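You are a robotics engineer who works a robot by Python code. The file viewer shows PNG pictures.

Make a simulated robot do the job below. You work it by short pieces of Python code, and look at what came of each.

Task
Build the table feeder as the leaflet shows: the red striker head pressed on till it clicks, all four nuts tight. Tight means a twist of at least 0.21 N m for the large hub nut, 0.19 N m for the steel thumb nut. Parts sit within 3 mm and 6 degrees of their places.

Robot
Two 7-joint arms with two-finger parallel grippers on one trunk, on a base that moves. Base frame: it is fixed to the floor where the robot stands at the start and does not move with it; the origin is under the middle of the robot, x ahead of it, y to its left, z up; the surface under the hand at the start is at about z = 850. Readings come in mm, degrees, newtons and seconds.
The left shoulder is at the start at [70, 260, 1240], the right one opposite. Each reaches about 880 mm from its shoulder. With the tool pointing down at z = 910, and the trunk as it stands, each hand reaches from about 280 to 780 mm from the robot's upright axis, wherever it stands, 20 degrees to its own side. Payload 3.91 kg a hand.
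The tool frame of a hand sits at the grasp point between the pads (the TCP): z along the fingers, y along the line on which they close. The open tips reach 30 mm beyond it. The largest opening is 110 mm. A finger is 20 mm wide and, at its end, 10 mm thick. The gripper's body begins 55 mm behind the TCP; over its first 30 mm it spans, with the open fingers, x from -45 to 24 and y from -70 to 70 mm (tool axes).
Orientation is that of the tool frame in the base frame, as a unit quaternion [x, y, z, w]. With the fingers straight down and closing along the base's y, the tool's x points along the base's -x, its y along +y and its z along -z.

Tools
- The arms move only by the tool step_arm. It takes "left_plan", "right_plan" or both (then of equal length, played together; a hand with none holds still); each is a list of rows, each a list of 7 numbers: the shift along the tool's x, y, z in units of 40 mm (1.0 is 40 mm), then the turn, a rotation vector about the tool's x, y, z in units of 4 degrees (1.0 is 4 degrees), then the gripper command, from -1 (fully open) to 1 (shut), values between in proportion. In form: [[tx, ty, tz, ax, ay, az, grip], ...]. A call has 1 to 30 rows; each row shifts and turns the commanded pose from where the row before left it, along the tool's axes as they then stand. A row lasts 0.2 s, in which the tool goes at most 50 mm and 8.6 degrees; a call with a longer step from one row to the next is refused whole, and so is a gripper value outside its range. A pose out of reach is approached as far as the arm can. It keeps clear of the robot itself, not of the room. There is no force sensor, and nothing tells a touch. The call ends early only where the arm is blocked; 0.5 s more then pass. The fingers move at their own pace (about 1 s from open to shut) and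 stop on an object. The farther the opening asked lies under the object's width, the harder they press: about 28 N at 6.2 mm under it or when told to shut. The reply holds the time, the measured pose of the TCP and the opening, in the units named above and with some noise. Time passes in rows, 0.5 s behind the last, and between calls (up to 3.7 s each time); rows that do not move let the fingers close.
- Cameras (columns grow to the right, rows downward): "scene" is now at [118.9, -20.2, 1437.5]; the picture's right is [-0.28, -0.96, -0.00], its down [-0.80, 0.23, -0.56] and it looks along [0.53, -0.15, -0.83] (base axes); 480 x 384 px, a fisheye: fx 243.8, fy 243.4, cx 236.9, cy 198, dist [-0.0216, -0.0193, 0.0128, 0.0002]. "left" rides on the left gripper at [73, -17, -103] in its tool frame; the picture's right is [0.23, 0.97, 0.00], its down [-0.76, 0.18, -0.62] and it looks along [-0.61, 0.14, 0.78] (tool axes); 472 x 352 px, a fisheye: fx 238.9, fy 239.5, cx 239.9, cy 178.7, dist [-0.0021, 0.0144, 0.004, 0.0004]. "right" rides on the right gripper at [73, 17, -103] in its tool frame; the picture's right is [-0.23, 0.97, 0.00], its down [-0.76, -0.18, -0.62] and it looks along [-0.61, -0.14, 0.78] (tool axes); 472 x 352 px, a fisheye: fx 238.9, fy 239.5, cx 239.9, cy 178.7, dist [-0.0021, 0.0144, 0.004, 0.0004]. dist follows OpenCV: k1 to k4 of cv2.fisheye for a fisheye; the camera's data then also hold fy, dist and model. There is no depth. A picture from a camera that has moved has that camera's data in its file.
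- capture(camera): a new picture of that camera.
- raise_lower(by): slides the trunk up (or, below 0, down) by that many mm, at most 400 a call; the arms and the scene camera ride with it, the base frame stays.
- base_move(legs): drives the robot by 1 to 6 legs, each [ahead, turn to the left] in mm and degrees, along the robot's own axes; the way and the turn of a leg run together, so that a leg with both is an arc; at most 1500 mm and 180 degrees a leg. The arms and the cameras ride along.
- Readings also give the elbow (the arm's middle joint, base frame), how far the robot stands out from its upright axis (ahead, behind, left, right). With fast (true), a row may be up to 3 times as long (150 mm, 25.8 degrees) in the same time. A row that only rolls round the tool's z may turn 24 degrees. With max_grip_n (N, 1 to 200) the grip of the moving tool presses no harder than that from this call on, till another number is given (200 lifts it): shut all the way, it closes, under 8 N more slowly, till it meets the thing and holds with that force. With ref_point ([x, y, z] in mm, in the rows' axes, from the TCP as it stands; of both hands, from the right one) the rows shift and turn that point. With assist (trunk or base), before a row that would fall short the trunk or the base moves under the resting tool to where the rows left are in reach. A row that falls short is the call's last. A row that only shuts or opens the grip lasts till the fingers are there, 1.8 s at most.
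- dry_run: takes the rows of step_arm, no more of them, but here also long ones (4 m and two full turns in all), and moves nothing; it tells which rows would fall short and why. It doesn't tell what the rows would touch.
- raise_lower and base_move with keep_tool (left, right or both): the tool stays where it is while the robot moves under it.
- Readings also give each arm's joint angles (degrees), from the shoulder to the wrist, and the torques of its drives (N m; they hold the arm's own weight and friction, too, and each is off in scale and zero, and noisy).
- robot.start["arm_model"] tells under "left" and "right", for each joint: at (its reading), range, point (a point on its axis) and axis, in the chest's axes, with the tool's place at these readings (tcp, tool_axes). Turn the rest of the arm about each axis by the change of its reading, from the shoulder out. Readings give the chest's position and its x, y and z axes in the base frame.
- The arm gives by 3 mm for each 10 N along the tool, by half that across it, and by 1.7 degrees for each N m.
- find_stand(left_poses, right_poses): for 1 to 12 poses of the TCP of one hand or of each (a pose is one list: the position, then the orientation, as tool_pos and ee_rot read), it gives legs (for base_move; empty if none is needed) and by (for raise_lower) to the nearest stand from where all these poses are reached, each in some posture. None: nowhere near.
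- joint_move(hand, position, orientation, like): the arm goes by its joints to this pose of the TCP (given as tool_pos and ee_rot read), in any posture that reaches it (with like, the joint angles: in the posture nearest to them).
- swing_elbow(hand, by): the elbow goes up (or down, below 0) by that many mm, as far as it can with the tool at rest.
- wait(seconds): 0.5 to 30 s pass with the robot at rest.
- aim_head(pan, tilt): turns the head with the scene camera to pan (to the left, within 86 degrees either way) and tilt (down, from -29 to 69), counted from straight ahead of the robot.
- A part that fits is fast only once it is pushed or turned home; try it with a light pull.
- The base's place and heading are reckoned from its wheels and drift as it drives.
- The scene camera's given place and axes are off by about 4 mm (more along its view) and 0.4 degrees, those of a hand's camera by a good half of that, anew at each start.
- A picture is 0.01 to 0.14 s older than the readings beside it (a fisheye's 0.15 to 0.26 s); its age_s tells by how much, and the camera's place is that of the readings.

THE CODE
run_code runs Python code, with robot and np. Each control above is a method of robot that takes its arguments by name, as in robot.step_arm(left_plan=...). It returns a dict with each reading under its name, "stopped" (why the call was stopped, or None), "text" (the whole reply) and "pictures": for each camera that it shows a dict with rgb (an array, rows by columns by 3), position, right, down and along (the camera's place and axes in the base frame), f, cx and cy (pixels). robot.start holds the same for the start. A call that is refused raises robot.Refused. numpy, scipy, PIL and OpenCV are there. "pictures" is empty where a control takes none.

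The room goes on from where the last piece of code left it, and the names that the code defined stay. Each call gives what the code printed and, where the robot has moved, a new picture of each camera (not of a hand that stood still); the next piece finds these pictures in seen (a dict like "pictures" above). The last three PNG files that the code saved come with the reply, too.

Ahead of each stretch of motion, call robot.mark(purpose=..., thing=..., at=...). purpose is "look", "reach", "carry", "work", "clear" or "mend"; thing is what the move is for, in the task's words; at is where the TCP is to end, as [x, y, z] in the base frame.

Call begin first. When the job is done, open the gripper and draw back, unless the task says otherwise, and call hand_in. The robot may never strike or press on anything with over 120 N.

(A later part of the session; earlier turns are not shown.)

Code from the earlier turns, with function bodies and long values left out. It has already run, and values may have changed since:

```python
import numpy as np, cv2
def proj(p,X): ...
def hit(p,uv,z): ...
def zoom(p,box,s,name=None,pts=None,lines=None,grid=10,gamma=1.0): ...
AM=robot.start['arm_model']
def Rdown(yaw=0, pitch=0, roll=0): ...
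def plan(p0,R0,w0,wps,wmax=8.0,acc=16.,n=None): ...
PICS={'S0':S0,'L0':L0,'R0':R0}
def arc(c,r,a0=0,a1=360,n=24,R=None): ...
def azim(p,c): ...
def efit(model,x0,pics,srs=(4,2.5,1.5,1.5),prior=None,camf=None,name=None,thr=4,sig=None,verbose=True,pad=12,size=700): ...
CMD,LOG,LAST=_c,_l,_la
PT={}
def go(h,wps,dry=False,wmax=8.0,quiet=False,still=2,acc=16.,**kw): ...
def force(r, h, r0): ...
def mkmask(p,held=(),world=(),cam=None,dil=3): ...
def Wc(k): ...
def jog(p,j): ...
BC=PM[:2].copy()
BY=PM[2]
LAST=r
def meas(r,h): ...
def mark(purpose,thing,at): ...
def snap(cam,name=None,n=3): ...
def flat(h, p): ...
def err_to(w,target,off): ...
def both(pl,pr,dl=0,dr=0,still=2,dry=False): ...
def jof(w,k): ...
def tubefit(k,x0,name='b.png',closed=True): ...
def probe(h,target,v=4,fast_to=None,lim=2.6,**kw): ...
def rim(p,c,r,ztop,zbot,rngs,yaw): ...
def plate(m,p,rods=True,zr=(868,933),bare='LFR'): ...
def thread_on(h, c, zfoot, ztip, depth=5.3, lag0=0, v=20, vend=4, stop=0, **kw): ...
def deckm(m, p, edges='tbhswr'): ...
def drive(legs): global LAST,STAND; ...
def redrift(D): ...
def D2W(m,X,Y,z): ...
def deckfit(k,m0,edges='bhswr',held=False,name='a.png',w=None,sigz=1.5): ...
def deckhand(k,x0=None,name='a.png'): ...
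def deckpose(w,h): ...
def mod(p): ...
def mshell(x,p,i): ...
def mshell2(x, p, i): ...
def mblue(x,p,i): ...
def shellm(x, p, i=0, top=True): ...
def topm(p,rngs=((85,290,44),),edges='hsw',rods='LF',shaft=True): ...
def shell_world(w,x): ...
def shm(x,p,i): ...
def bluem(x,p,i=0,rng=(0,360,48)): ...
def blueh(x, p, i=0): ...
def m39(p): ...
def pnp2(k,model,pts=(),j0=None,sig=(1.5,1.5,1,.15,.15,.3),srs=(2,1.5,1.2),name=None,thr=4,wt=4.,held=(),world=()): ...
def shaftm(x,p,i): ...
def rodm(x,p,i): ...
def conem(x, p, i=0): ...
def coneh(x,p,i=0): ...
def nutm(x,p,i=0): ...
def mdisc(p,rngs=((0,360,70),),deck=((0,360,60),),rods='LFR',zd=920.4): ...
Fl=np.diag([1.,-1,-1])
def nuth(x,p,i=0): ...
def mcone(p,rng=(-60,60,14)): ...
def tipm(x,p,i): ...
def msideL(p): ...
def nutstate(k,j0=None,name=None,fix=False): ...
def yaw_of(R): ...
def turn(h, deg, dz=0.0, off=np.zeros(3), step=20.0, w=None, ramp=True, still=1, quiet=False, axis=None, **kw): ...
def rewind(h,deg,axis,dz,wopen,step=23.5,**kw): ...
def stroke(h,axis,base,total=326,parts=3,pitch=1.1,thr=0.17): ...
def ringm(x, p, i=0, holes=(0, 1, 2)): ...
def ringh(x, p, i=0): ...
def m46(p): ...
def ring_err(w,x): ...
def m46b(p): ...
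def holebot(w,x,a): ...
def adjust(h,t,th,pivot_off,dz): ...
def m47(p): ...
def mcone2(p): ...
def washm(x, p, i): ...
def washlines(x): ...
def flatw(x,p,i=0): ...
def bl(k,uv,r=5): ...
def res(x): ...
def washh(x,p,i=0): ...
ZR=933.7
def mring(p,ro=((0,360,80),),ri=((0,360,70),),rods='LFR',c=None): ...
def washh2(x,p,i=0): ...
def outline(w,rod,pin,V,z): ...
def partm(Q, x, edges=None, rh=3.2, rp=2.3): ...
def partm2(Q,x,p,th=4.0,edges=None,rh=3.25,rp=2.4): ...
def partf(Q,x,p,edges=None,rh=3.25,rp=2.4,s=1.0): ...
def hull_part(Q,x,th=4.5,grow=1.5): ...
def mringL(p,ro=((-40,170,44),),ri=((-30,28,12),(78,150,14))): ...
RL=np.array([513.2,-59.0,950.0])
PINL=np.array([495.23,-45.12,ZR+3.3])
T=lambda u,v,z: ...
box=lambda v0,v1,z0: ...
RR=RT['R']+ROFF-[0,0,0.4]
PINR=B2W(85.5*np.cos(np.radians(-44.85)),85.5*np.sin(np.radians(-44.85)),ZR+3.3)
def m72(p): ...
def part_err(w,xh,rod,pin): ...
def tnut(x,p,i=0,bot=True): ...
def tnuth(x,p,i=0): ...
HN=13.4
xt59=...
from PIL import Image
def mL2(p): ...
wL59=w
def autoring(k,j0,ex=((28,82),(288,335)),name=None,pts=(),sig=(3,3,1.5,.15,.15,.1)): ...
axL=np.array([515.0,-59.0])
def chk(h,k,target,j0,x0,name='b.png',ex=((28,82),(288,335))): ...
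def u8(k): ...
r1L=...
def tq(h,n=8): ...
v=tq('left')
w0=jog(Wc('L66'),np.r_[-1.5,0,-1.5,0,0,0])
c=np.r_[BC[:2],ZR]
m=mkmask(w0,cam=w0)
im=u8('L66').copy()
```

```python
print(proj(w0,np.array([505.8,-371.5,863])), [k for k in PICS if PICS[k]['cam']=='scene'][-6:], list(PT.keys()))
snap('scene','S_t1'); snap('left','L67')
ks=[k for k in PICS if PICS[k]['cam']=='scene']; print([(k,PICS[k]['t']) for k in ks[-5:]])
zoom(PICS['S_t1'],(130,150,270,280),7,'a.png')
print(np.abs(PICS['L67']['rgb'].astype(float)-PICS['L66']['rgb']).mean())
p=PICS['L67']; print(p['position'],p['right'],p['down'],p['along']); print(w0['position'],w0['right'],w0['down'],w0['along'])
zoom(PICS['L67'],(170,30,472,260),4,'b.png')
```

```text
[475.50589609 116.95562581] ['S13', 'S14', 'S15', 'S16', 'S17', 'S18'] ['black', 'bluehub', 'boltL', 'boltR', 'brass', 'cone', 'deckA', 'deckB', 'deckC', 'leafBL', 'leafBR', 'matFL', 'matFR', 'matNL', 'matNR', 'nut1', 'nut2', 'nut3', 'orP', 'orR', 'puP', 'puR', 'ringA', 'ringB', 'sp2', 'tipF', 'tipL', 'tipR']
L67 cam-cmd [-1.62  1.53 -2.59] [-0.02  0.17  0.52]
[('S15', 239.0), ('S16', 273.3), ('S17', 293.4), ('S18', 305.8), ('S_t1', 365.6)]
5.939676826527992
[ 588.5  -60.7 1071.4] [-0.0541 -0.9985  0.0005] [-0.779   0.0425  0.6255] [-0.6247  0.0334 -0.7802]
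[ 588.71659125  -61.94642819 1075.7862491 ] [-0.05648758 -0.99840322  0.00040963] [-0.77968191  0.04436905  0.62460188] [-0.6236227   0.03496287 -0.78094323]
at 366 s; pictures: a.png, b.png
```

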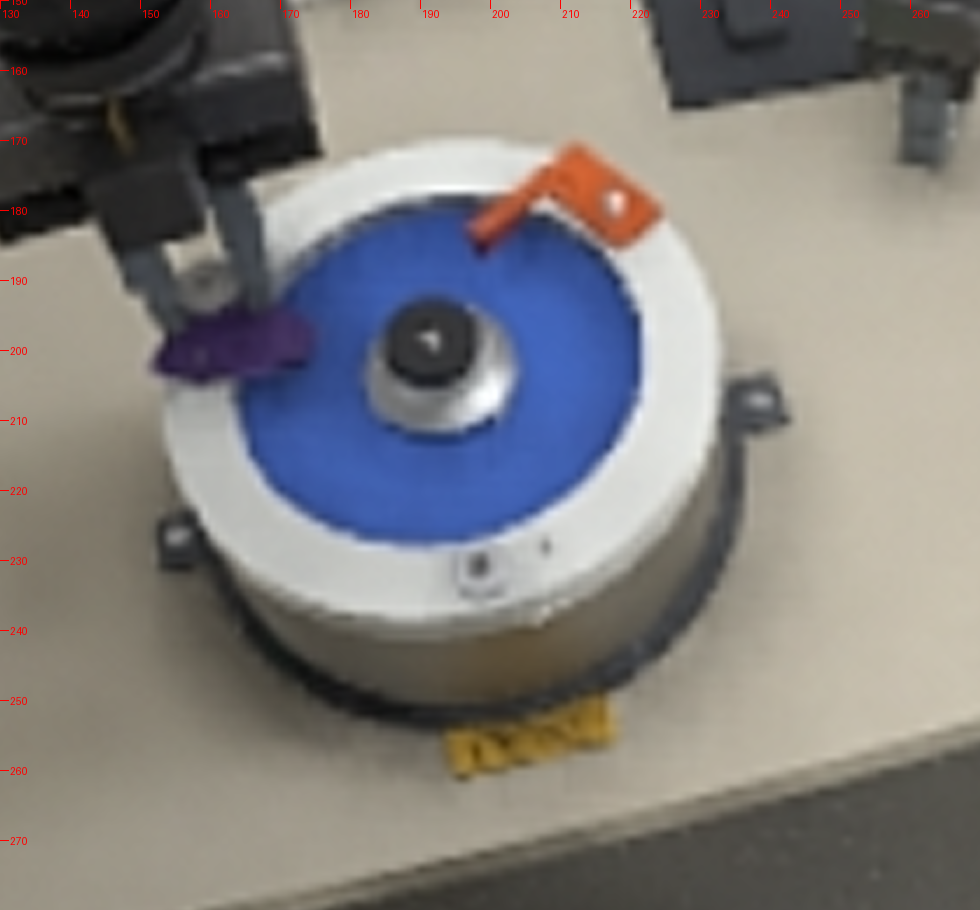

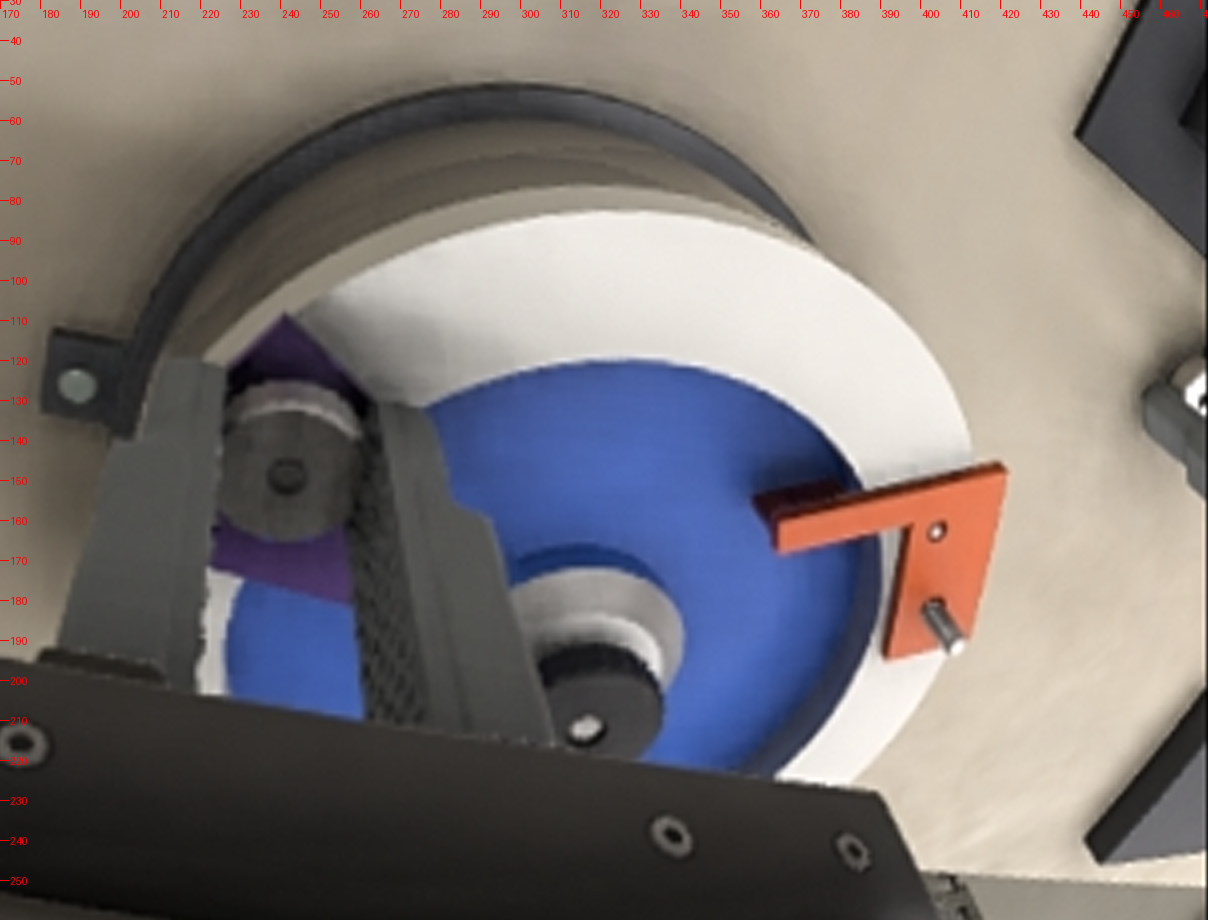

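```python
T=[]
for i in range(2):
    r=turn('left',12,dz=0,axis=axL,still=0,step=6,ramp=False); T.append(r['left_joint torques'][6])
print(T,force(r,'left',r1L))
```

```text
t 366.3 None yaw 166.0 lag 0.5 err [ 0.2  0.1 -1.2] w 23.1 j7 -9.6 tq [18.25, 1.2, 6.08, -2.03, 0.24, 0.0, -0.35]
t 367.1 None yaw 154.0 lag -0.01 err [-0.4  0.4 -1.3] w 23.1 j7 -21.4 tq [18.94, 0.61, 6.02, -1.54, 0.22, 0.07, -0.13]
[-0.35, -0.13] [-1.7 -0.5  2.1]
at 367 s; pictures: scene, left
```

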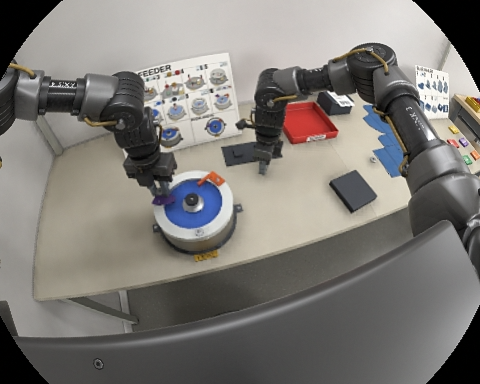

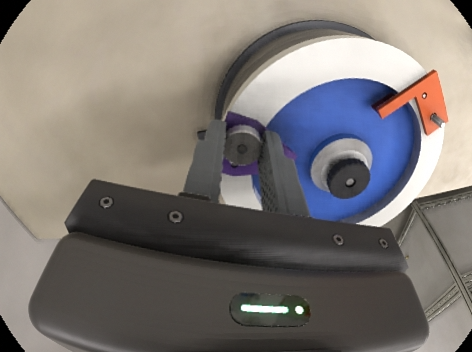

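```python
snap('left','L68')
def crop(k,box=(218,118,268,172),s=12,g=2.0):
    a=np.clip(PICS[k]['rgb'][box[1]:box[3],box[0]:box[2]].astype(float)*g,0,255).astype(np.uint8)
    return np.array(Image.fromarray(a).resize((a.shape[1]*s,a.shape[0]*s),Image.BICUBIC))
Image.fromarray(np.concatenate([np.concatenate([crop(k) for k in ks],1) for ks in(('L60','L63','L64'),('L65','L67','L68'))],0)).save('a.png')
w=autoring('L68',[-1,0,-1.5],name='b.png',sig=(3,3,1.5,.15,.15,1.5)); print(jof(w,'L68'),w['tool'][0],proj(w,PINR),proj(w,RL+[0,0,1]))
```

```text
L68 cam-cmd [-1.02  2.22 -1.1 ] [0.26 0.13 0.02]
fit [ 1.08 -1.73 -0.82  0.1   0.    0.74] sd [1.87 1.98 0.52 0.18 0.13 1.82] n [56] mad 0.09
[ 0.07521235 -1.72581221 -2.31875383] [515.07521235 -60.72581221 968.89587634] [421.48507514  92.50668787] [240.84041998 151.21144003]
at 367 s; pictures: a.png, b.png
```

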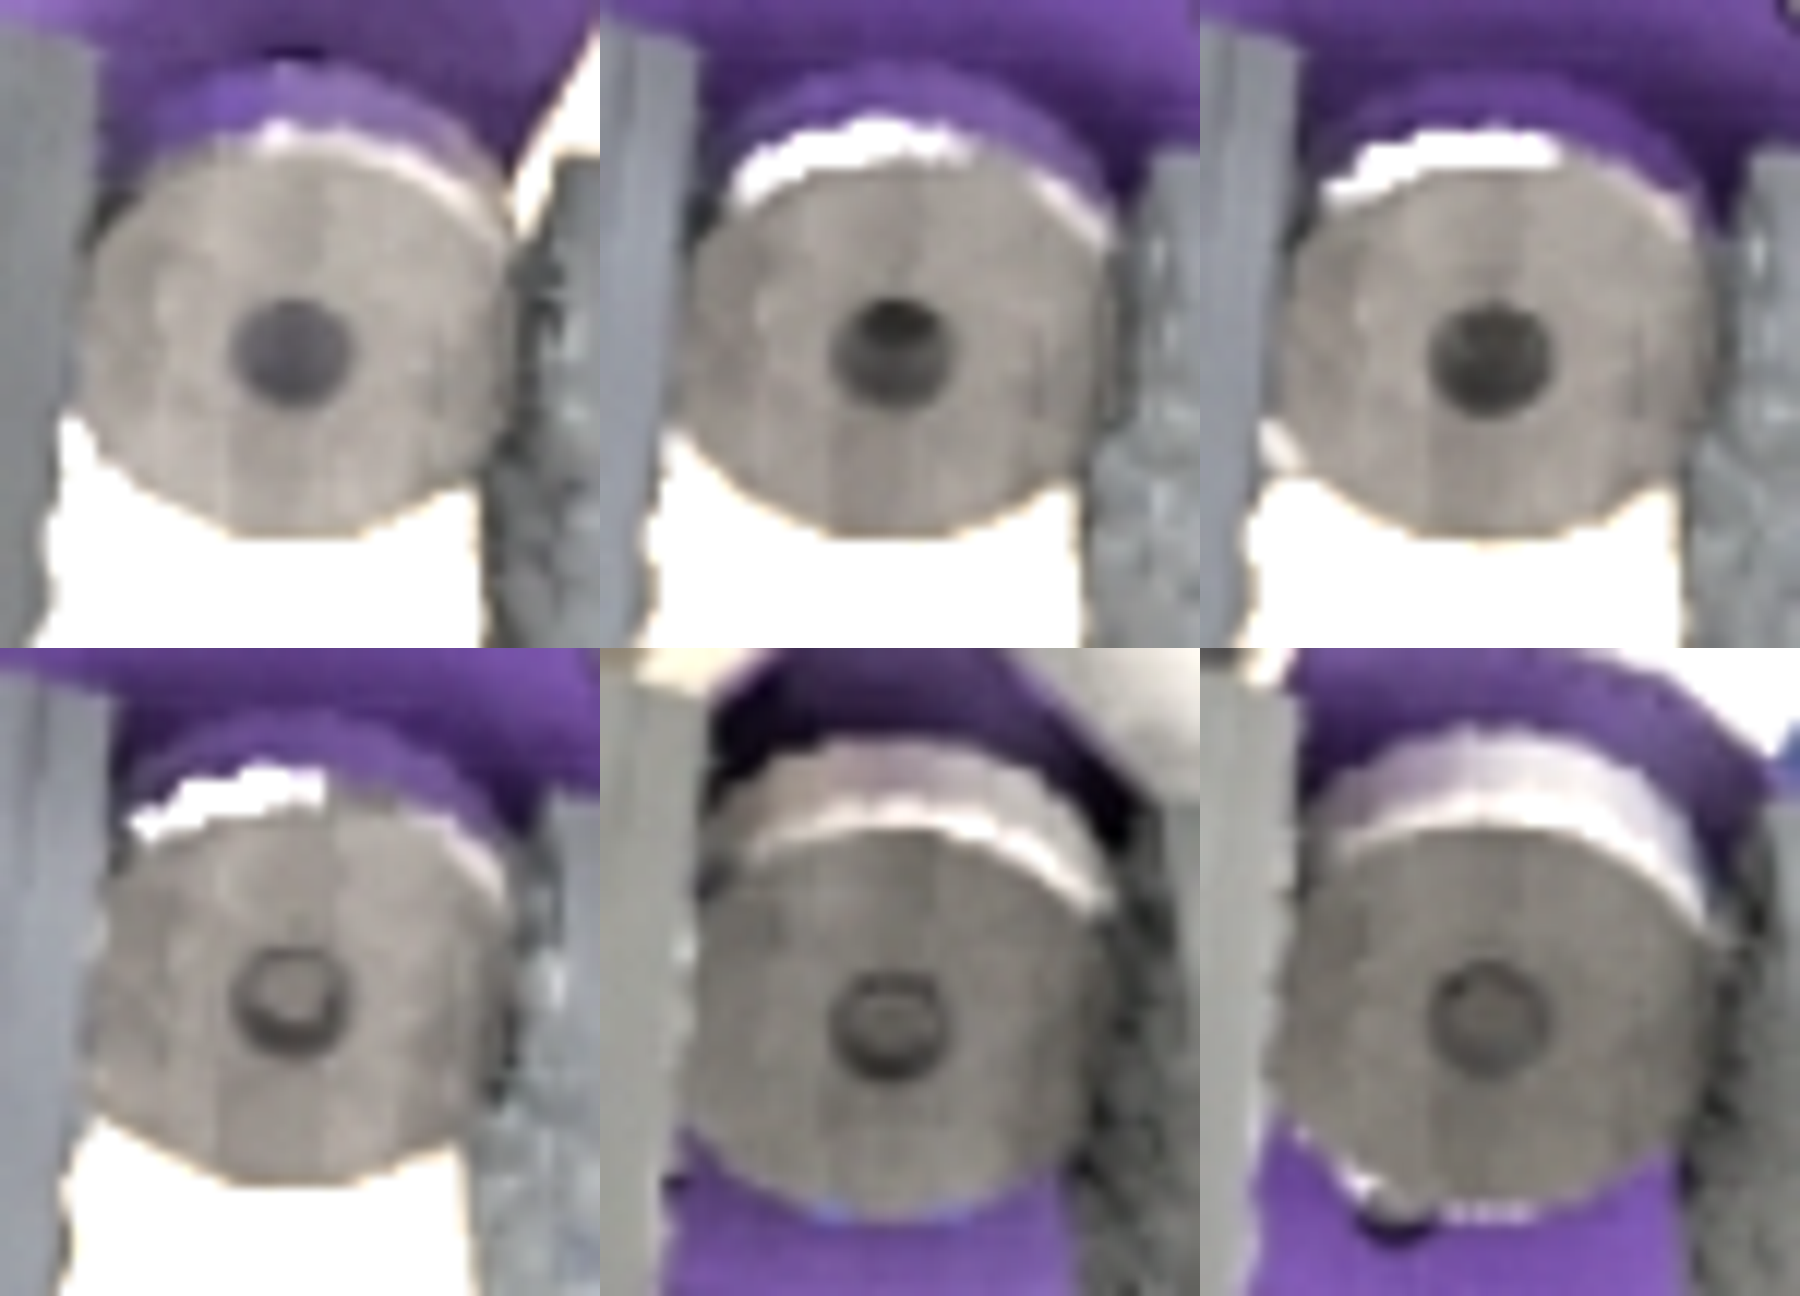

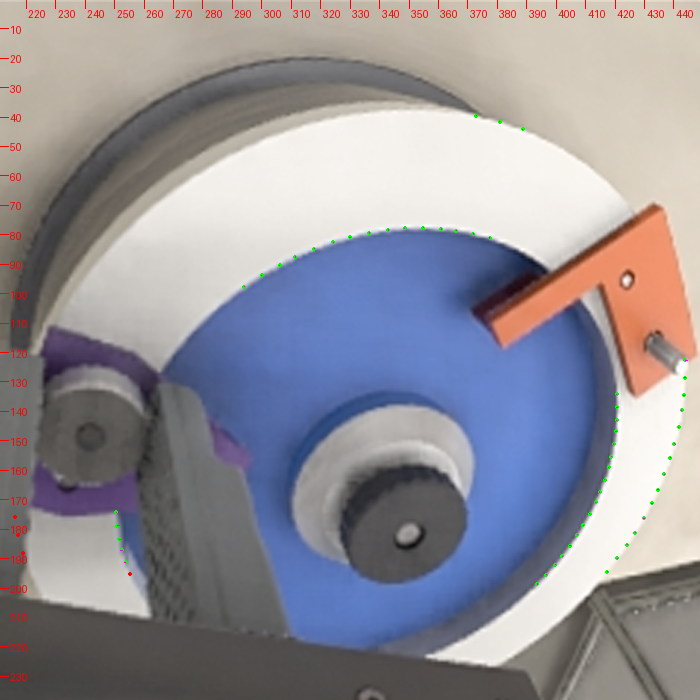

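```python
T=[]
for i in range(4):
    r=turn('left',8,dz=0,axis=axL,still=0,step=8,ramp=False); T.append(r['left_joint torques'][6])
print(T,force(r,'left',r1L))
```

```text
t 367.8 None yaw 146.0 lag -0.04 err [-0.3  0.4 -1.3] w 22.4 j7 -29.9 tq [19.25, 1.51, 5.97, -2.42, 0.17, -0.01, -0.1]
t 368.8 None yaw 138.0 lag 0.38 err [-0.1  0.1 -1.2] w 22.1 j7 -37.0 tq [20.18, 1.25, 6.24, -1.21, -0.27, 0.4, -0.18]
t 369.5 None yaw 130.0 lag 0.41 err [-0.4  2.5 -1.1] w 22.6 j7 -45.2 tq [20.14, 0.78, 6.8, -2.9, 0.02, -0.42, -0.48]
t 370.0 None yaw 122.0 lag 0.4 err [-0.4  2.7 -0.9] w 23.1 j7 -52.9 tq [19.83, 1.87, 6.41, -1.17, 0.14, 0.29, -0.38]
[-0.1, -0.18, -0.48, -0.38] [-0.9 -2.5 -1.4]
at 370 s; pictures: scene, left
```

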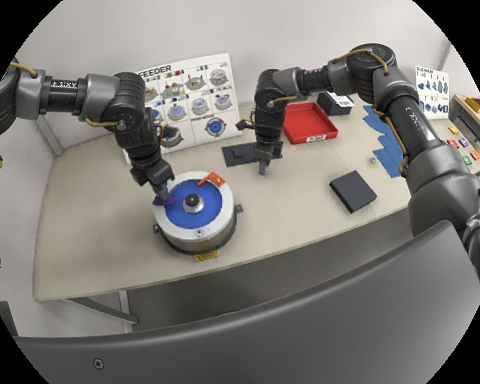

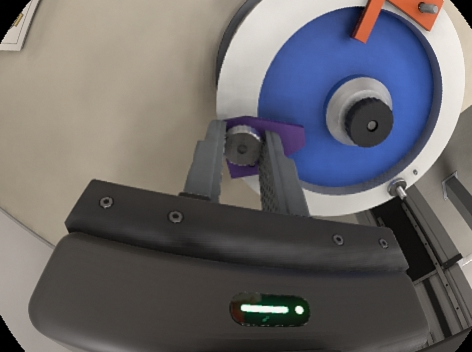

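```python
snap('right','R78')
x=efit(tnuth,[0,.13,-19,0,0,11.64,3.15,9.2],[flat('right',PICS['R78'])],sig=(2,.2,.5,.3,.3,.03,.1,.3),srs=(3,2,1.5),name='a.png'); xt78=x
im=Image.fromarray(u8('R78')); im.resize((im.width*2,im.height*2),Image.BICUBIC).save('b.png')
print(LAST['right_joint angles'],LAST['right_joint torques'],meas(LAST,'right')[0], AM['right']['range'], AM['left']['range'])
print([(k,PICS[k]['cmd'][0].round(1),round(yaw_of(PICS[k]['cmd'][1]),1)) for k in PICS if k.startswith('R') and k[1:].isdigit() and int(k[1:])>66])
```

```text
R78 cam-cmd [ 0.29 -0.65 -3.07] [ 0.08  0.15 -0.15]
fit [ -0.42   0.11 -18.81   0.03  -0.06  11.65   3.15   9.34] sd [0.39 0.1  0.56 0.39 0.38 0.04 0.06 0.29] n [33] mad 0.07
[96.8, 22.7, -125.4, 84.9, -57.8, 9.1, -81.6] [23.95, 0.47, 7.61, -2.83, -0.27, -0.03, 0.39] [ 506.93531303 -371.30611918  880.9       ] [[-66.0, 170.0], [-23.0, 147.0], [-147.0, 147.0], [2.0, 144.0], [-84.0, 84.0], [-115.0, 115.0], [-172.0, 172.0]] [[-66.0, 170.0], [-23.0, 147.0], [-147.0, 147.0], [2.0, 144.0], [-84.0, 84.0], [-115.0, 115.0], [-172.0, 172.0]]
[('R67', array([ 578.9, -404.1,  897.7]), np.float64(186.6)), ('R68', array([497.4, -63.3, 989.9]), np.float64(330.4)), ('R69', array([497.4, -63.3, 989.9]), np.float64(330.4)), ('R70', array([ 633.4, -306.6,  918. ]), np.float64(87.9)), ('R71', array([ 634.9, -306.6,  893. ]), np.float64(88.1)), ('R72', array([ 492.4, -154.6,  981.8]), np.float64(119.8)), ('R73', array([ 493.2, -153.4,  978.4]), np.float64(120.7)), ('R74', array([ 493.7, -154.1,  965.9]), np.float64(120.7)), ('R75', array([ 493.8, -153.9,  959.2]), np.float64(120.7)), ('R76', array([ 504.8, -371.8,  922. ]), np.float64(235.0)), ('R77', array([ 505.8, -371.5,  884. ]), np.float64(235.0)), ('R78', array([ 505.8, -371.5,  884. ]), np.float64(235.0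))]
at 370 s; pictures: a.png, b.png
```

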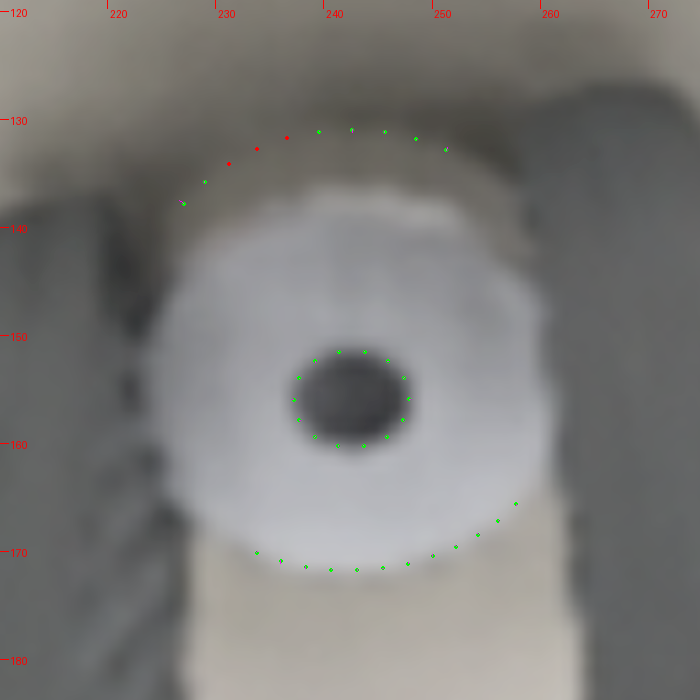

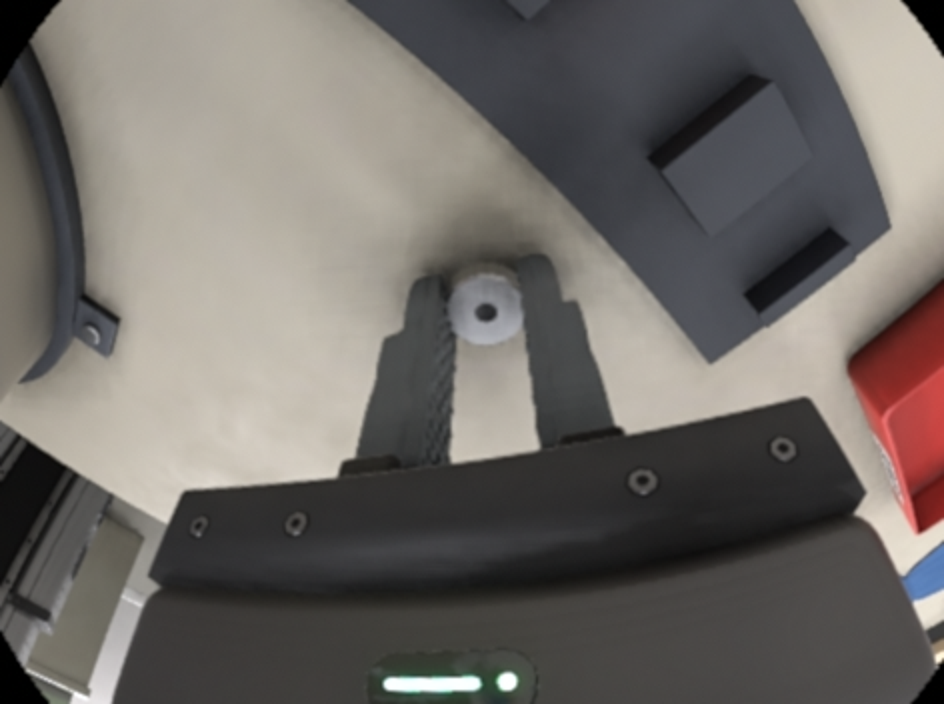

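```python
OFF2=Fl@(xt78[:3]-[0,0,HN]); print(OFF2)
w=pnp2('R72',m72,j0=[0,0,-1.5],sig=(3,3,1.5,.15,.15,.3),srs=(4,2.5,1.5,1.2)); print(jof(w,'R72'))
R2=Rdown(BY+340); hov2=RR+[0,0,6.5]-R2@OFF2-np.array([0.3,-0.3,-2.0]); print(hov2)
pL,RLc,_=CMD['left']
pl=[(pL,RLc,34.)]*2+plan(pL,RLc,34.,[dict(p=pL+[0,0,45],R=RLc,w=34,b=25),dict(p=np.array([470,180,1060.]),R=Rdown(BY+150),w=50)])
p0,R0,_=CMD['right']
pr=plan(p0,R0,0,[dict(p=p0+[0,0,45],R=R0,w=0,b=25),dict(p=np.array([494,-315,1010.]),R=Rdown(BY+290),w=0,b=35),dict(p=hov2+[0,0,18],R=R2,w=0,b=12),dict(p=hov2,R=R2,w=0,v=10)])
print(len(pl),len(pr))
for i in range(max(len(pl),len(pr))):
    a=pl[min(i,len(pl)-1)]; b=pr[min(i,len(pr)-1)]; print(i,a[0].round(0),b[0].round(0),round(yaw_of(b[1])),np.linalg.norm((a[0]-b[0])[:2]).round(0))
both(pl,pr,dry=True)
```

```text
[-0.42178086 -0.11197139 32.2115189 ]
fit [ 0.31 -2.35 -0.9   0.36 -0.15 -0.21] sd [0.22 0.22 0.22 0.17 0.13 0.14] n [61] mad 0.14
[ 0.31335239 -2.34592216 -2.3995931 ]
[ 474.99668572 -201.72993852  990.6115189 ]
11 18
0 [515. -59. 971.] [ 506. -372.  895.] 235 313.0
1 [515. -59. 971.] [ 505. -370.  922.] 235 311.0
2 [515. -59. 982.] [ 504. -364.  938.] 241 305.0
3 [ 514.  -56. 1006.] [ 503. -357.  950.] 249 301.0
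4 [ 508.  -22. 1023.] [ 501. -349.  962.] 257 327.0
5 [ 500.   21. 1031.] [ 499. -341.  973.] 265 361.0
6 [ 492.   64. 1039.] [ 498. -332.  985.] 273 396.0
7 [ 484.  107. 1047.] [ 496. -323.  995.] 281 430.0
8 [ 476.  145. 1054.] [ 494. -313. 1002.] 289 458.0
9 [ 472.  170. 1058.] [ 491. -298. 1008.] 297 468.0
10 [ 470.  180. 1060.] [ 488. -281. 1010.] 305 461.0
11 [ 470.  180. 1060.] [ 485. -263. 1009.] 313 443.0
12 [ 470.  180. 1060.] [ 482. -245. 1009.] 321 425.0
13 [ 470.  180. 1060.] [ 479. -227. 1009.] 329 407.0
14 [ 470.  180. 1060.] [ 477. -212. 1009.] 336 392.0
15 [ 470.  180. 1060.] [ 476. -205. 1006.] 339 385.0
16 [ 470.  180. 1060.] [ 475. -202.  999.] 340 382.0
17 [ 470.  180. 1060.] [ 475. -202.  991.] 340 382.0
18 rows: every row is in reach
at 370 s; pictures: scene
```

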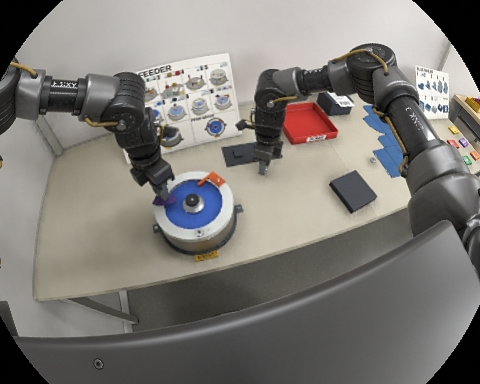

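```python
hov2=hov2+[0,1.0,0]
pr=plan(p0,R0,0,[dict(p=p0+[0,0,45],R=R0,w=0,b=25),dict(p=np.array([494,-315,1010.]),R=Rdown(BY+290),w=0,b=35),dict(p=hov2+[0,0,18],R=R2,w=0,b=12),dict(p=hov2,R=R2,w=0,v=10)])
mark('carry','thumb nut',hov2-[0,0,15])
r=both([pl[0]]+pl,pr,still=3); r0R=r
snap('right','R79'); snap('left','L69')
im=Image.fromarray(u8('R79')); im.resize((im.width*3,im.height*3),Image.BICUBIC).save('b.png')
```

```text
t 374.3 stopped None chest [9.4, -0.9, 1238.6]
left [ 469.56353402  183.02266425 1059.        ] err [-0.4  3.  -1. ] [-0.06  0.15 -0.18] yaw 149.8 w 49.2 
   q [128.5, 42.6, -125.6, 134.2, -65.5, 14.5, -34.7] tq [13.4, -6.14, 5.91, -1.79, 0.07, 0.0, -0.08] elb [432.1, 406.6, 1412.0]
right [ 475.70554201 -200.7661784   988.2       ] err [ 0.7 -0.  -2.4] [ 0.03  0.11 -0.17] yaw 339.8 w 21.9 
   q [113.8, 5.6, -125.2, 102.2, -53.4, 16.7, -154.7] tq [22.16, 2.62, 7.61, -3.8, -0.32, 0.07, 0.4] elb [352.3, -370.6, 1376.3]
R79 cam-cmd [ 2.38  1.35 -3.4 ] [ 0.11 -0.02 -0.16]
L69 cam-cmd [-2.47  1.41 -0.7 ] [-0.14 -0.   -0.12]
at 374 s; pictures: scene, right, left, b.png
```

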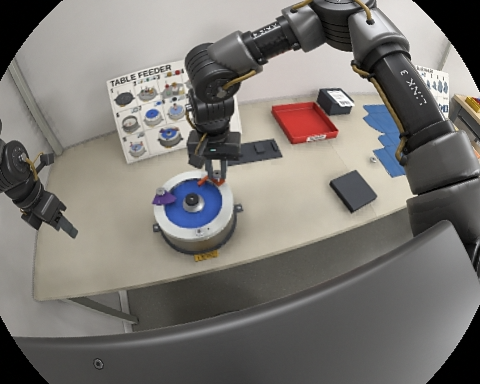

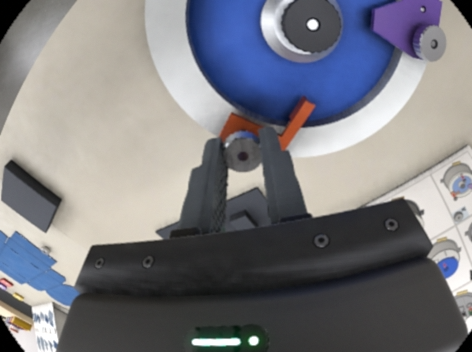

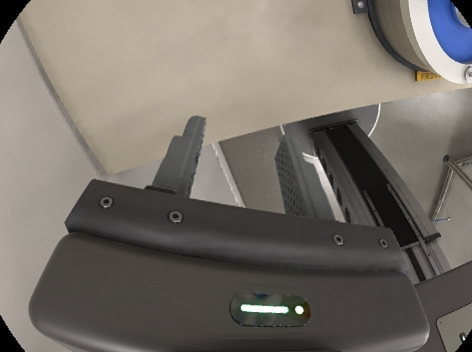

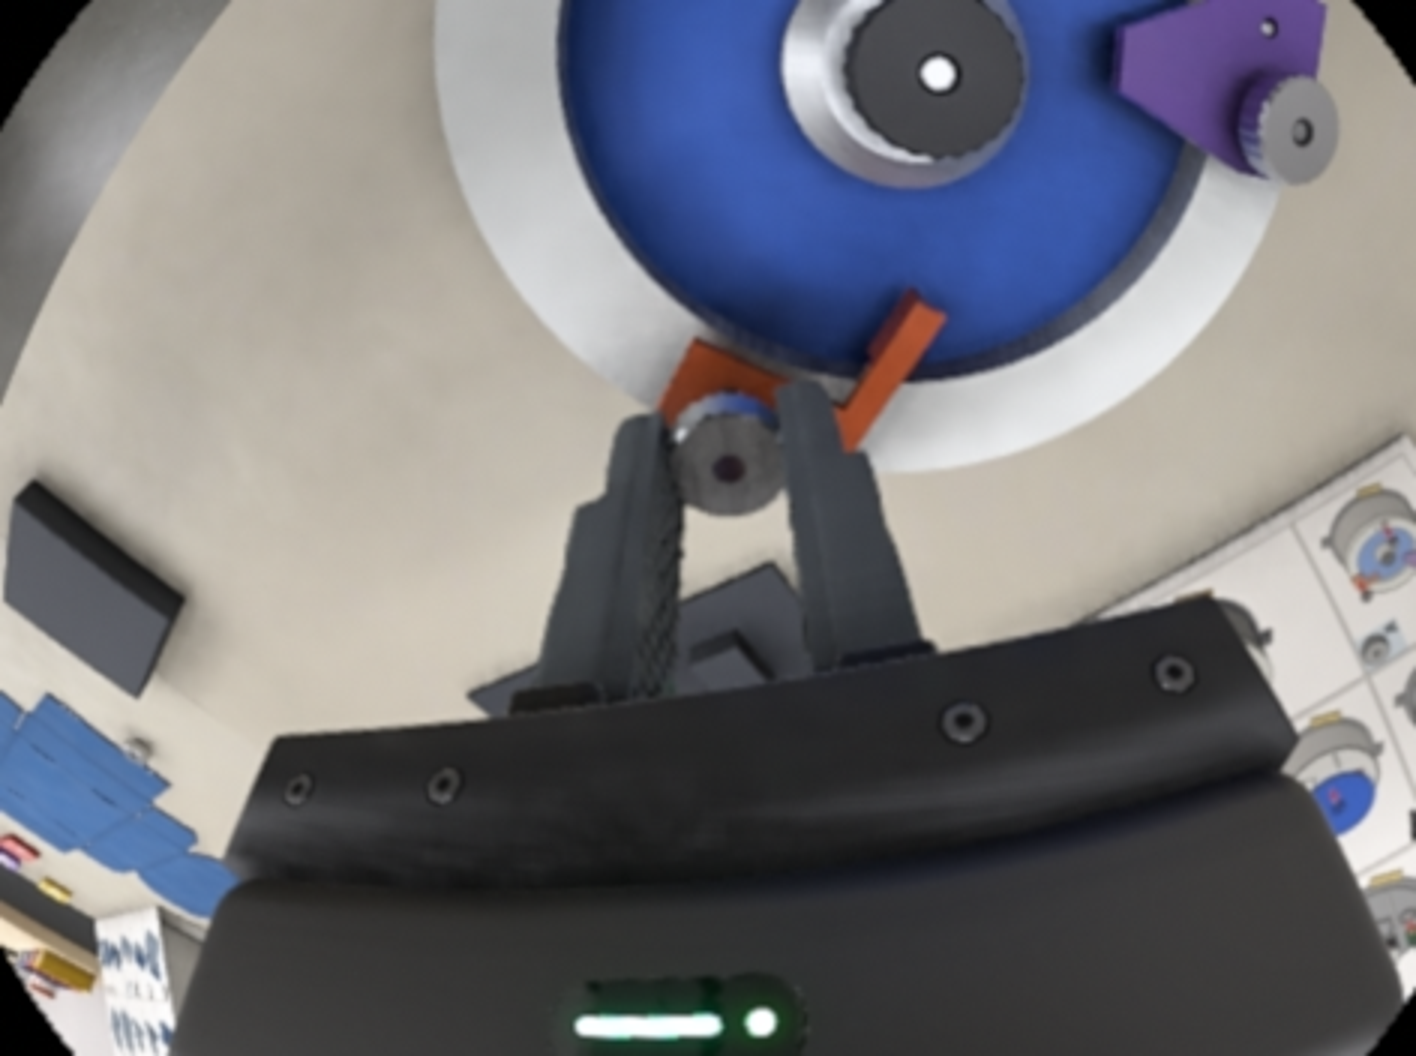

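```python
zoom(PICS['R79'],(400,0,460,70),12,'b.png')
w=autoring('R79',[0.5,0,-2],ex=((40,100),(275,335)),name='a.png',pts=[(PINL,(422.8,8.6))],sig=(3,3,1.5,.15,.15,.2)); wR79=w
print(jof(w,'R79'))
x=efit(tnuth,xt78,[flat('right',PICS['R79'])],sig=(2,.2,.3,.3,.3,.03,.1,.3),srs=(2,1.5)); OFF2=Fl@(x[:3]-[0,0,HN]); print(err_to(w,RR,OFF2))
def shaft(w,z=947.):
    return efit(lambda x,p,i:[arc(np.r_[x[:2],947.6],x[2],0,360,24)],[BC[0],BC[1],18.],[w],sig=(2,2,3),srs=(4,2,1.5))
print(hit(w,(312.3,24.0),947.6), hit(wL59,(125.8,91.3),947.6), hit(w,(433.7,43.3),951.),RL)
xn=efit(lambda x,p,i:[arc(np.array(x[:3]),11.65,azim(p,np.array(x[:3]))+85,azim(p,np.array(x[:3]))+275,20),arc(np.array(x[:3]),3.15,0,360,12)],[RL[0],RL[1],951],[w],sig=(.3,.3,3),srs=(3,2,1.5),name='c.png')
```

```text
fit [-0.34 -0.46 -0.9   0.11  0.02 -0.03] sd [0.44 0.31 0.33 0.18 0.15 0.21] n [60] mad 0.09
pt res [array([-1.1,  0.1])]
[ 0.16073014 -0.4632551  -2.90239493]
fit [ -0.36   0.12 -18.66   0.03  -0.09  11.66   3.15   9.86] sd [0.3  0.1  0.42 0.39 0.38 0.04 0.06 0.33] n [36] mad 0.07
[ 0.20574935 -0.92770435 -5.74656163]
[ 453.17130578 -119.75687231  947.6       ] [ 452.65388446 -119.74683878  947.6       ] [512.99377289 -58.08272551 951.        ] [513.2 -59.  950. ]
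fit [512.28 -59.15 952.45] sd [0.48 0.43 0.64] n [31] mad 0.16
at 374 s; pictures: b.png, a.png, c.png
```

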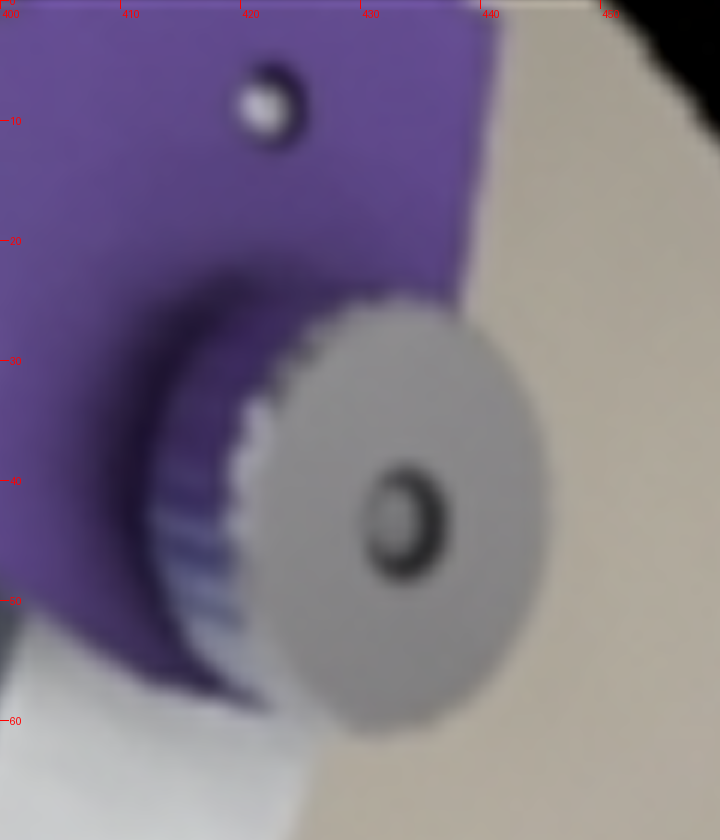

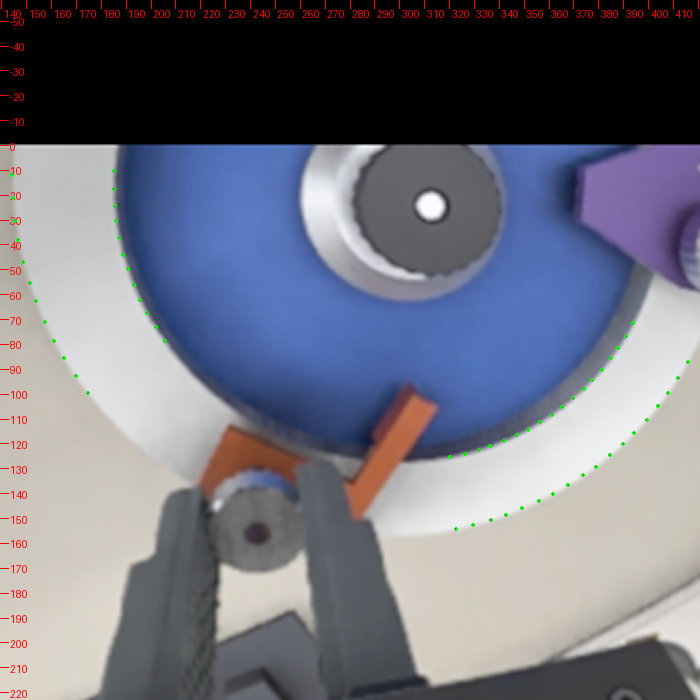

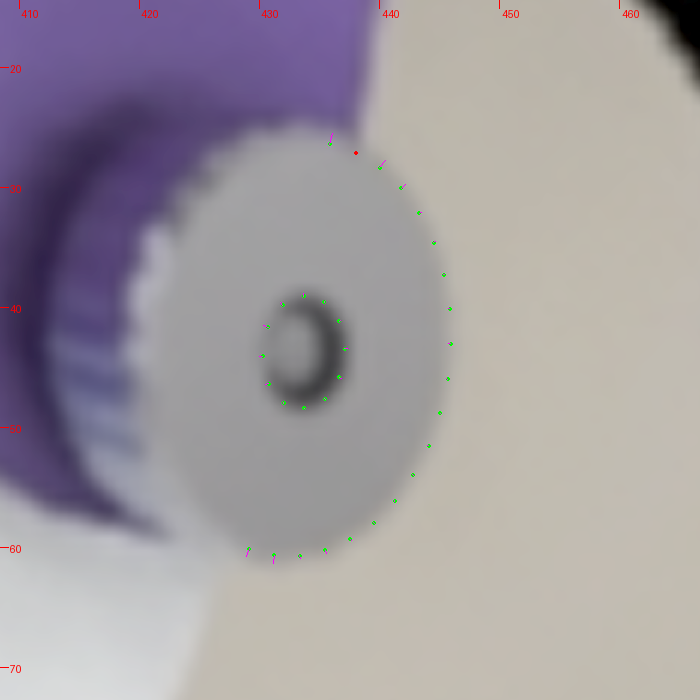

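```python
p,R,wd=CMD['right']; tgt=p+[0.25,-0.9,-3.2]
r=go('right',dict(p=tgt,R=R,w=0,v=10),still=3); r0R=r
snap('right','R80'); exR=((40,100),(275,335))
w=autoring('R80',[0.2,-0.5,-2.9],ex=exR,sig=(3,3,1.5,.15,.15,.1)); print(jof(w,'R80'),err_to(w,RR,OFF2),proj(w,PINL))
zoom(PICS['R80'],(400,0,460,70),8,'b.png')
```

```text
t 375.2 stopped None chest [9.3, -0.9, 1238.6]
right [ 476.50515384 -200.5646321   984.9       ] err [ 1.3  1.1 -2.5] [ 0.03  0.11 -0.17] yaw 339.8 w 21.9 
   q [113.5, 5.6, -125.4, 102.2, -53.3, 16.3, -154.8] tq [22.36, 1.9, 7.54, -3.83, -0.29, 0.07, 0.4] elb [354.4, -366.8, 1372.2]
R80 cam-cmd [ 0.21  0.81 -3.59] [ 0.11 -0.03 -0.2 ]
fit [-0.33  0.13 -0.12  0.1   0.03  0.  ] sd [0.33 0.32 0.33 0.18 0.15 0.13] n [60] mad 0.08
[-0.13031315 -0.37117884 -3.0217155 ] [ 0.24960027 -0.11835305 -2.42723293] [425.56596713   8.59434711]
at 375 s; pictures: scene, right, b.png
```

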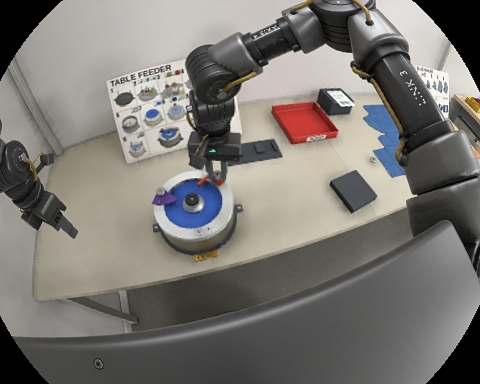

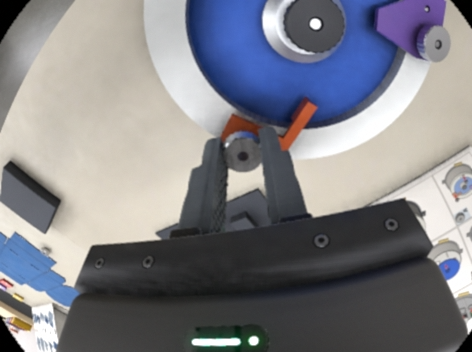

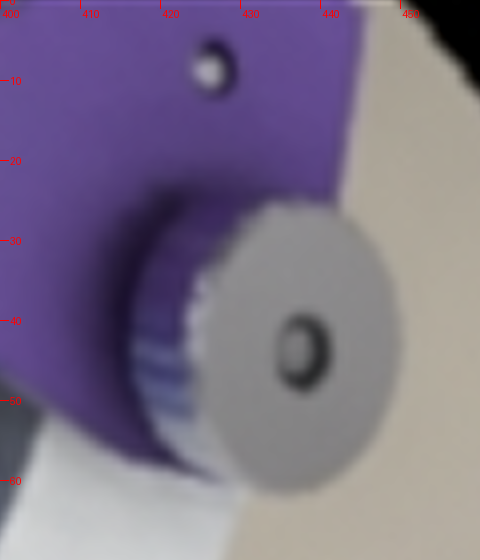

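```python
p,R,wd=CMD['right']; e0=meas(r0R,'right')[0]-p
r=go('right',dict(p=p+[0.25,-0.1,-6.5],R=R,w=0,v=8),still=0); lag=(meas(r,'right')[0]-CMD['right'][0]-e0); print(lag,force(r,'right',r0R))
if lag[2]<1.8:
    p=CMD['right'][0]; r=go('right',dict(p=p+[0,0,-4.8],R=R,w=0,v=6),still=2); print(meas(r,'right')[0]-CMD['right'][0]-e0,force(r,'right',r0R))
snap('right','R81')
w=autoring('R81',[0,-0.5,-2],ex=exR,sig=(3,3,1.5,.15,.15,.1)); print(jof(w,'R81'),err_to(w,RR,OFF2))
Image.fromarray(crop('R81',(218,122,268,176))).save('b.png')
```

```text
t 376.0 stopped None chest [9.6, -1.1, 1238.5]
right [ 476.00689479 -201.46559709  979.1       ] err [ 0.5  0.3 -1.8] [ 0.14  0.08 -0.17] yaw 339.8 w 21.9 
   q [112.7, 5.5, -125.8, 101.8, -53.1, 15.8, -155.0] tq [21.99, 1.81, 7.44, -3.44, -0.29, -0.02, 0.43] elb [354.6, -369.5, 1367.4]
[-0.74825905 -0.80096499  0.7       ] [ 0.6 -0.1  0.5]
t 376.8 stopped None chest [9.4, -0.7, 1238.6]
right [ 477.10631273 -201.16347097  973.8       ] err [ 1.6  0.6 -2.3] [ 0.11 -0.03 -0.17] yaw 339.8 w 21.9 
   q [112.2, 5.4, -125.9, 101.6, -52.9, 15.3, -155.2] tq [21.37, 2.58, 6.44, -3.51, -0.81, 0.2, 0.36] elb [359.0, -368.5, 1367.0]
[ 0.35115889 -0.49883887  0.2       ] [0.7 2.  1.9]
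R81 cam-cmd [ 1.68  0.7  -2.04] [ 0.23 -0.1  -0.11]
fit [ 0.59  0.36 -0.13  0.13  0.04 -0.  ] sd [0.31 0.29 0.32 0.18 0.15 0.13] n [60] mad 0.07
[ 0.58725162 -0.13549441 -2.13013862] [-0.71288033 -0.26813968  7.9813272 ]
at 377 s; pictures: scene, right, b.png
```

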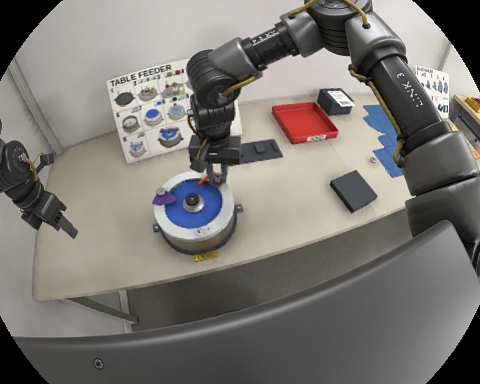

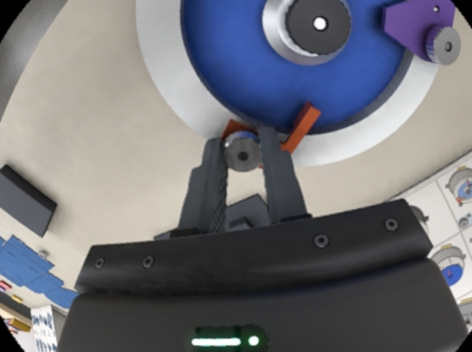

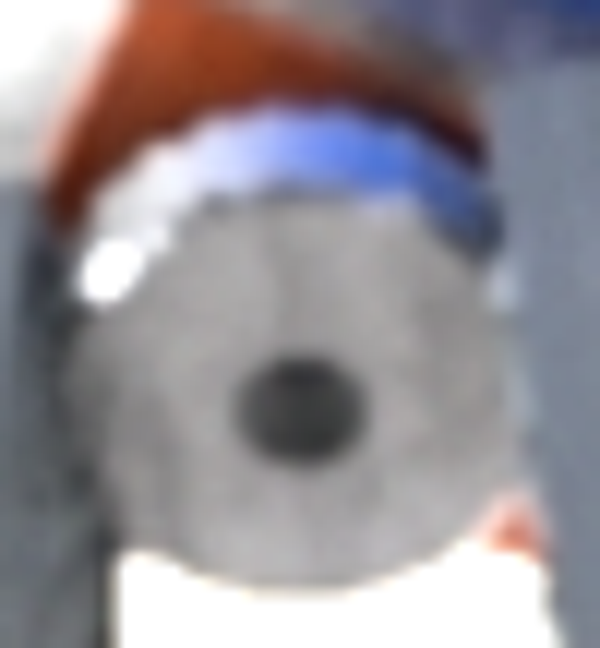

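```python
p,R,_=CMD['right']; axR=(p+R@OFF2)[:2]+[0.2,0.1]; print(axR,p)
mark('work','thumb nut',np.r_[axR,p[2]-4])
r=turn('right',7,dz=-1.0,axis=axR,ramp=False,still=0,quiet=True)
for k in range(2):
    r=turn('right',158,dz=-0.35,axis=axR,still=k,step=22); print(force(r,'right',r0R))
w,x=chk('right','R82',RR,[0,0,-1.5],xt78,ex=exR)
```

```text
[ 475.9269185  -201.92944184] [ 475.49668572 -201.72993852  976.1115189 ]
t 379.7 None yaw 175.0 lag -0.07 err [ 1.3  0.8 -1.5] w 21.9 j7 4.7 tq [21.55, 2.5, 7.43, -2.84, -0.9, 0.05, 0.35]
[ 2.7  1.2 -0.2]
t 381.8 None yaw 17.0 lag -0.2 err [ 1.3  0.7 -0.8] w 21.9 j7 162.9 tq [22.28, 1.71, 7.53, -2.34, -0.63, 0.14, 0.37]
[ 3.9  0.3 -1.9]
R82 cam-cmd [ 1.1   0.62 -1.9 ] [ 0.08  0.06 -0.37]
fit [-1.34 -0.65  1.37 -0.02 -0.    0.  ] sd [0.58 0.37 0.56 0.2  0.2  0.13] n [11] mad 0.17
fit [ -0.19   0.06 -18.36   0.14   0.22  11.65   3.13   9.86] sd [0.45 0.12 0.68 0.65 0.67 0.03 0.07 0.36] n [35] mad 0.12
[-1.34 -0.65 -0.13] [0.8  0.27 7.39]
at 382 s; pictures: scene, right, b.png
```

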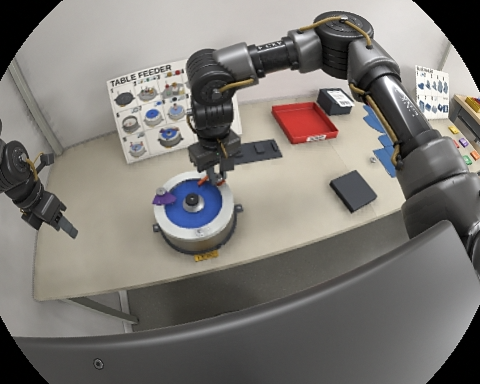

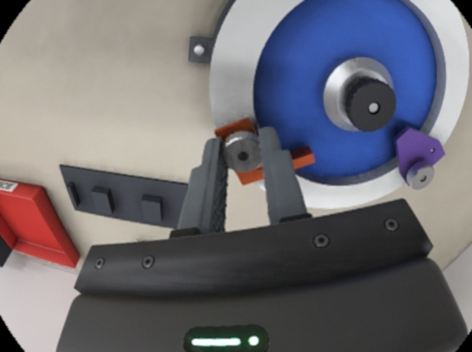

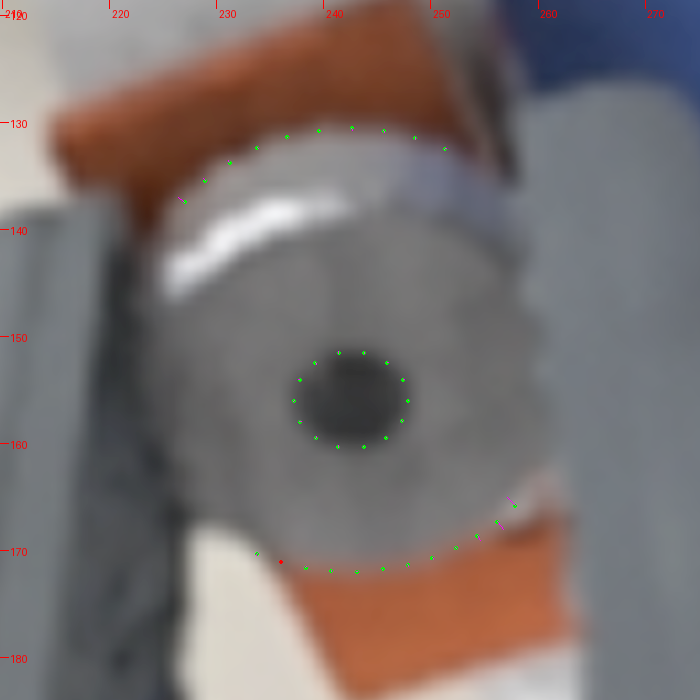

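```python
w=autoring('R82',[0,0,-1.5],ex=exR,sig=(1,1,1.5,.15,.15,2),name='a.png'); print(jof(w,'R82'),err_to(w,RR,OFF2),proj(w,PINL),proj(w,RL+[0,0,1]))
w0=Wc('R82'); print(proj(w0,PINL),proj(w0,RL+[0,0,1]),proj(w0,np.r_[BC[:2],947.6]))
zoom(PICS['R82'],(340,80,460,200),7,'b.png')
```

```text
fit [-0.55  3.21  1.4  -1.28  0.09  2.8 ] sd [1.55 0.81 0.84 0.45 0.23 1.16] n [31] mad 0.11
[-0.55049867  3.21036859 -0.10399987] [-0.13284386 -2.84455536  7.64498047] [432.44187095 148.88997207] [422.56076699 178.31780197]
[435.40797055 137.7965046 ] [427.23460442 167.75088222] [371.35752431  98.12639598]
at 382 s; pictures: a.png, b.png
```

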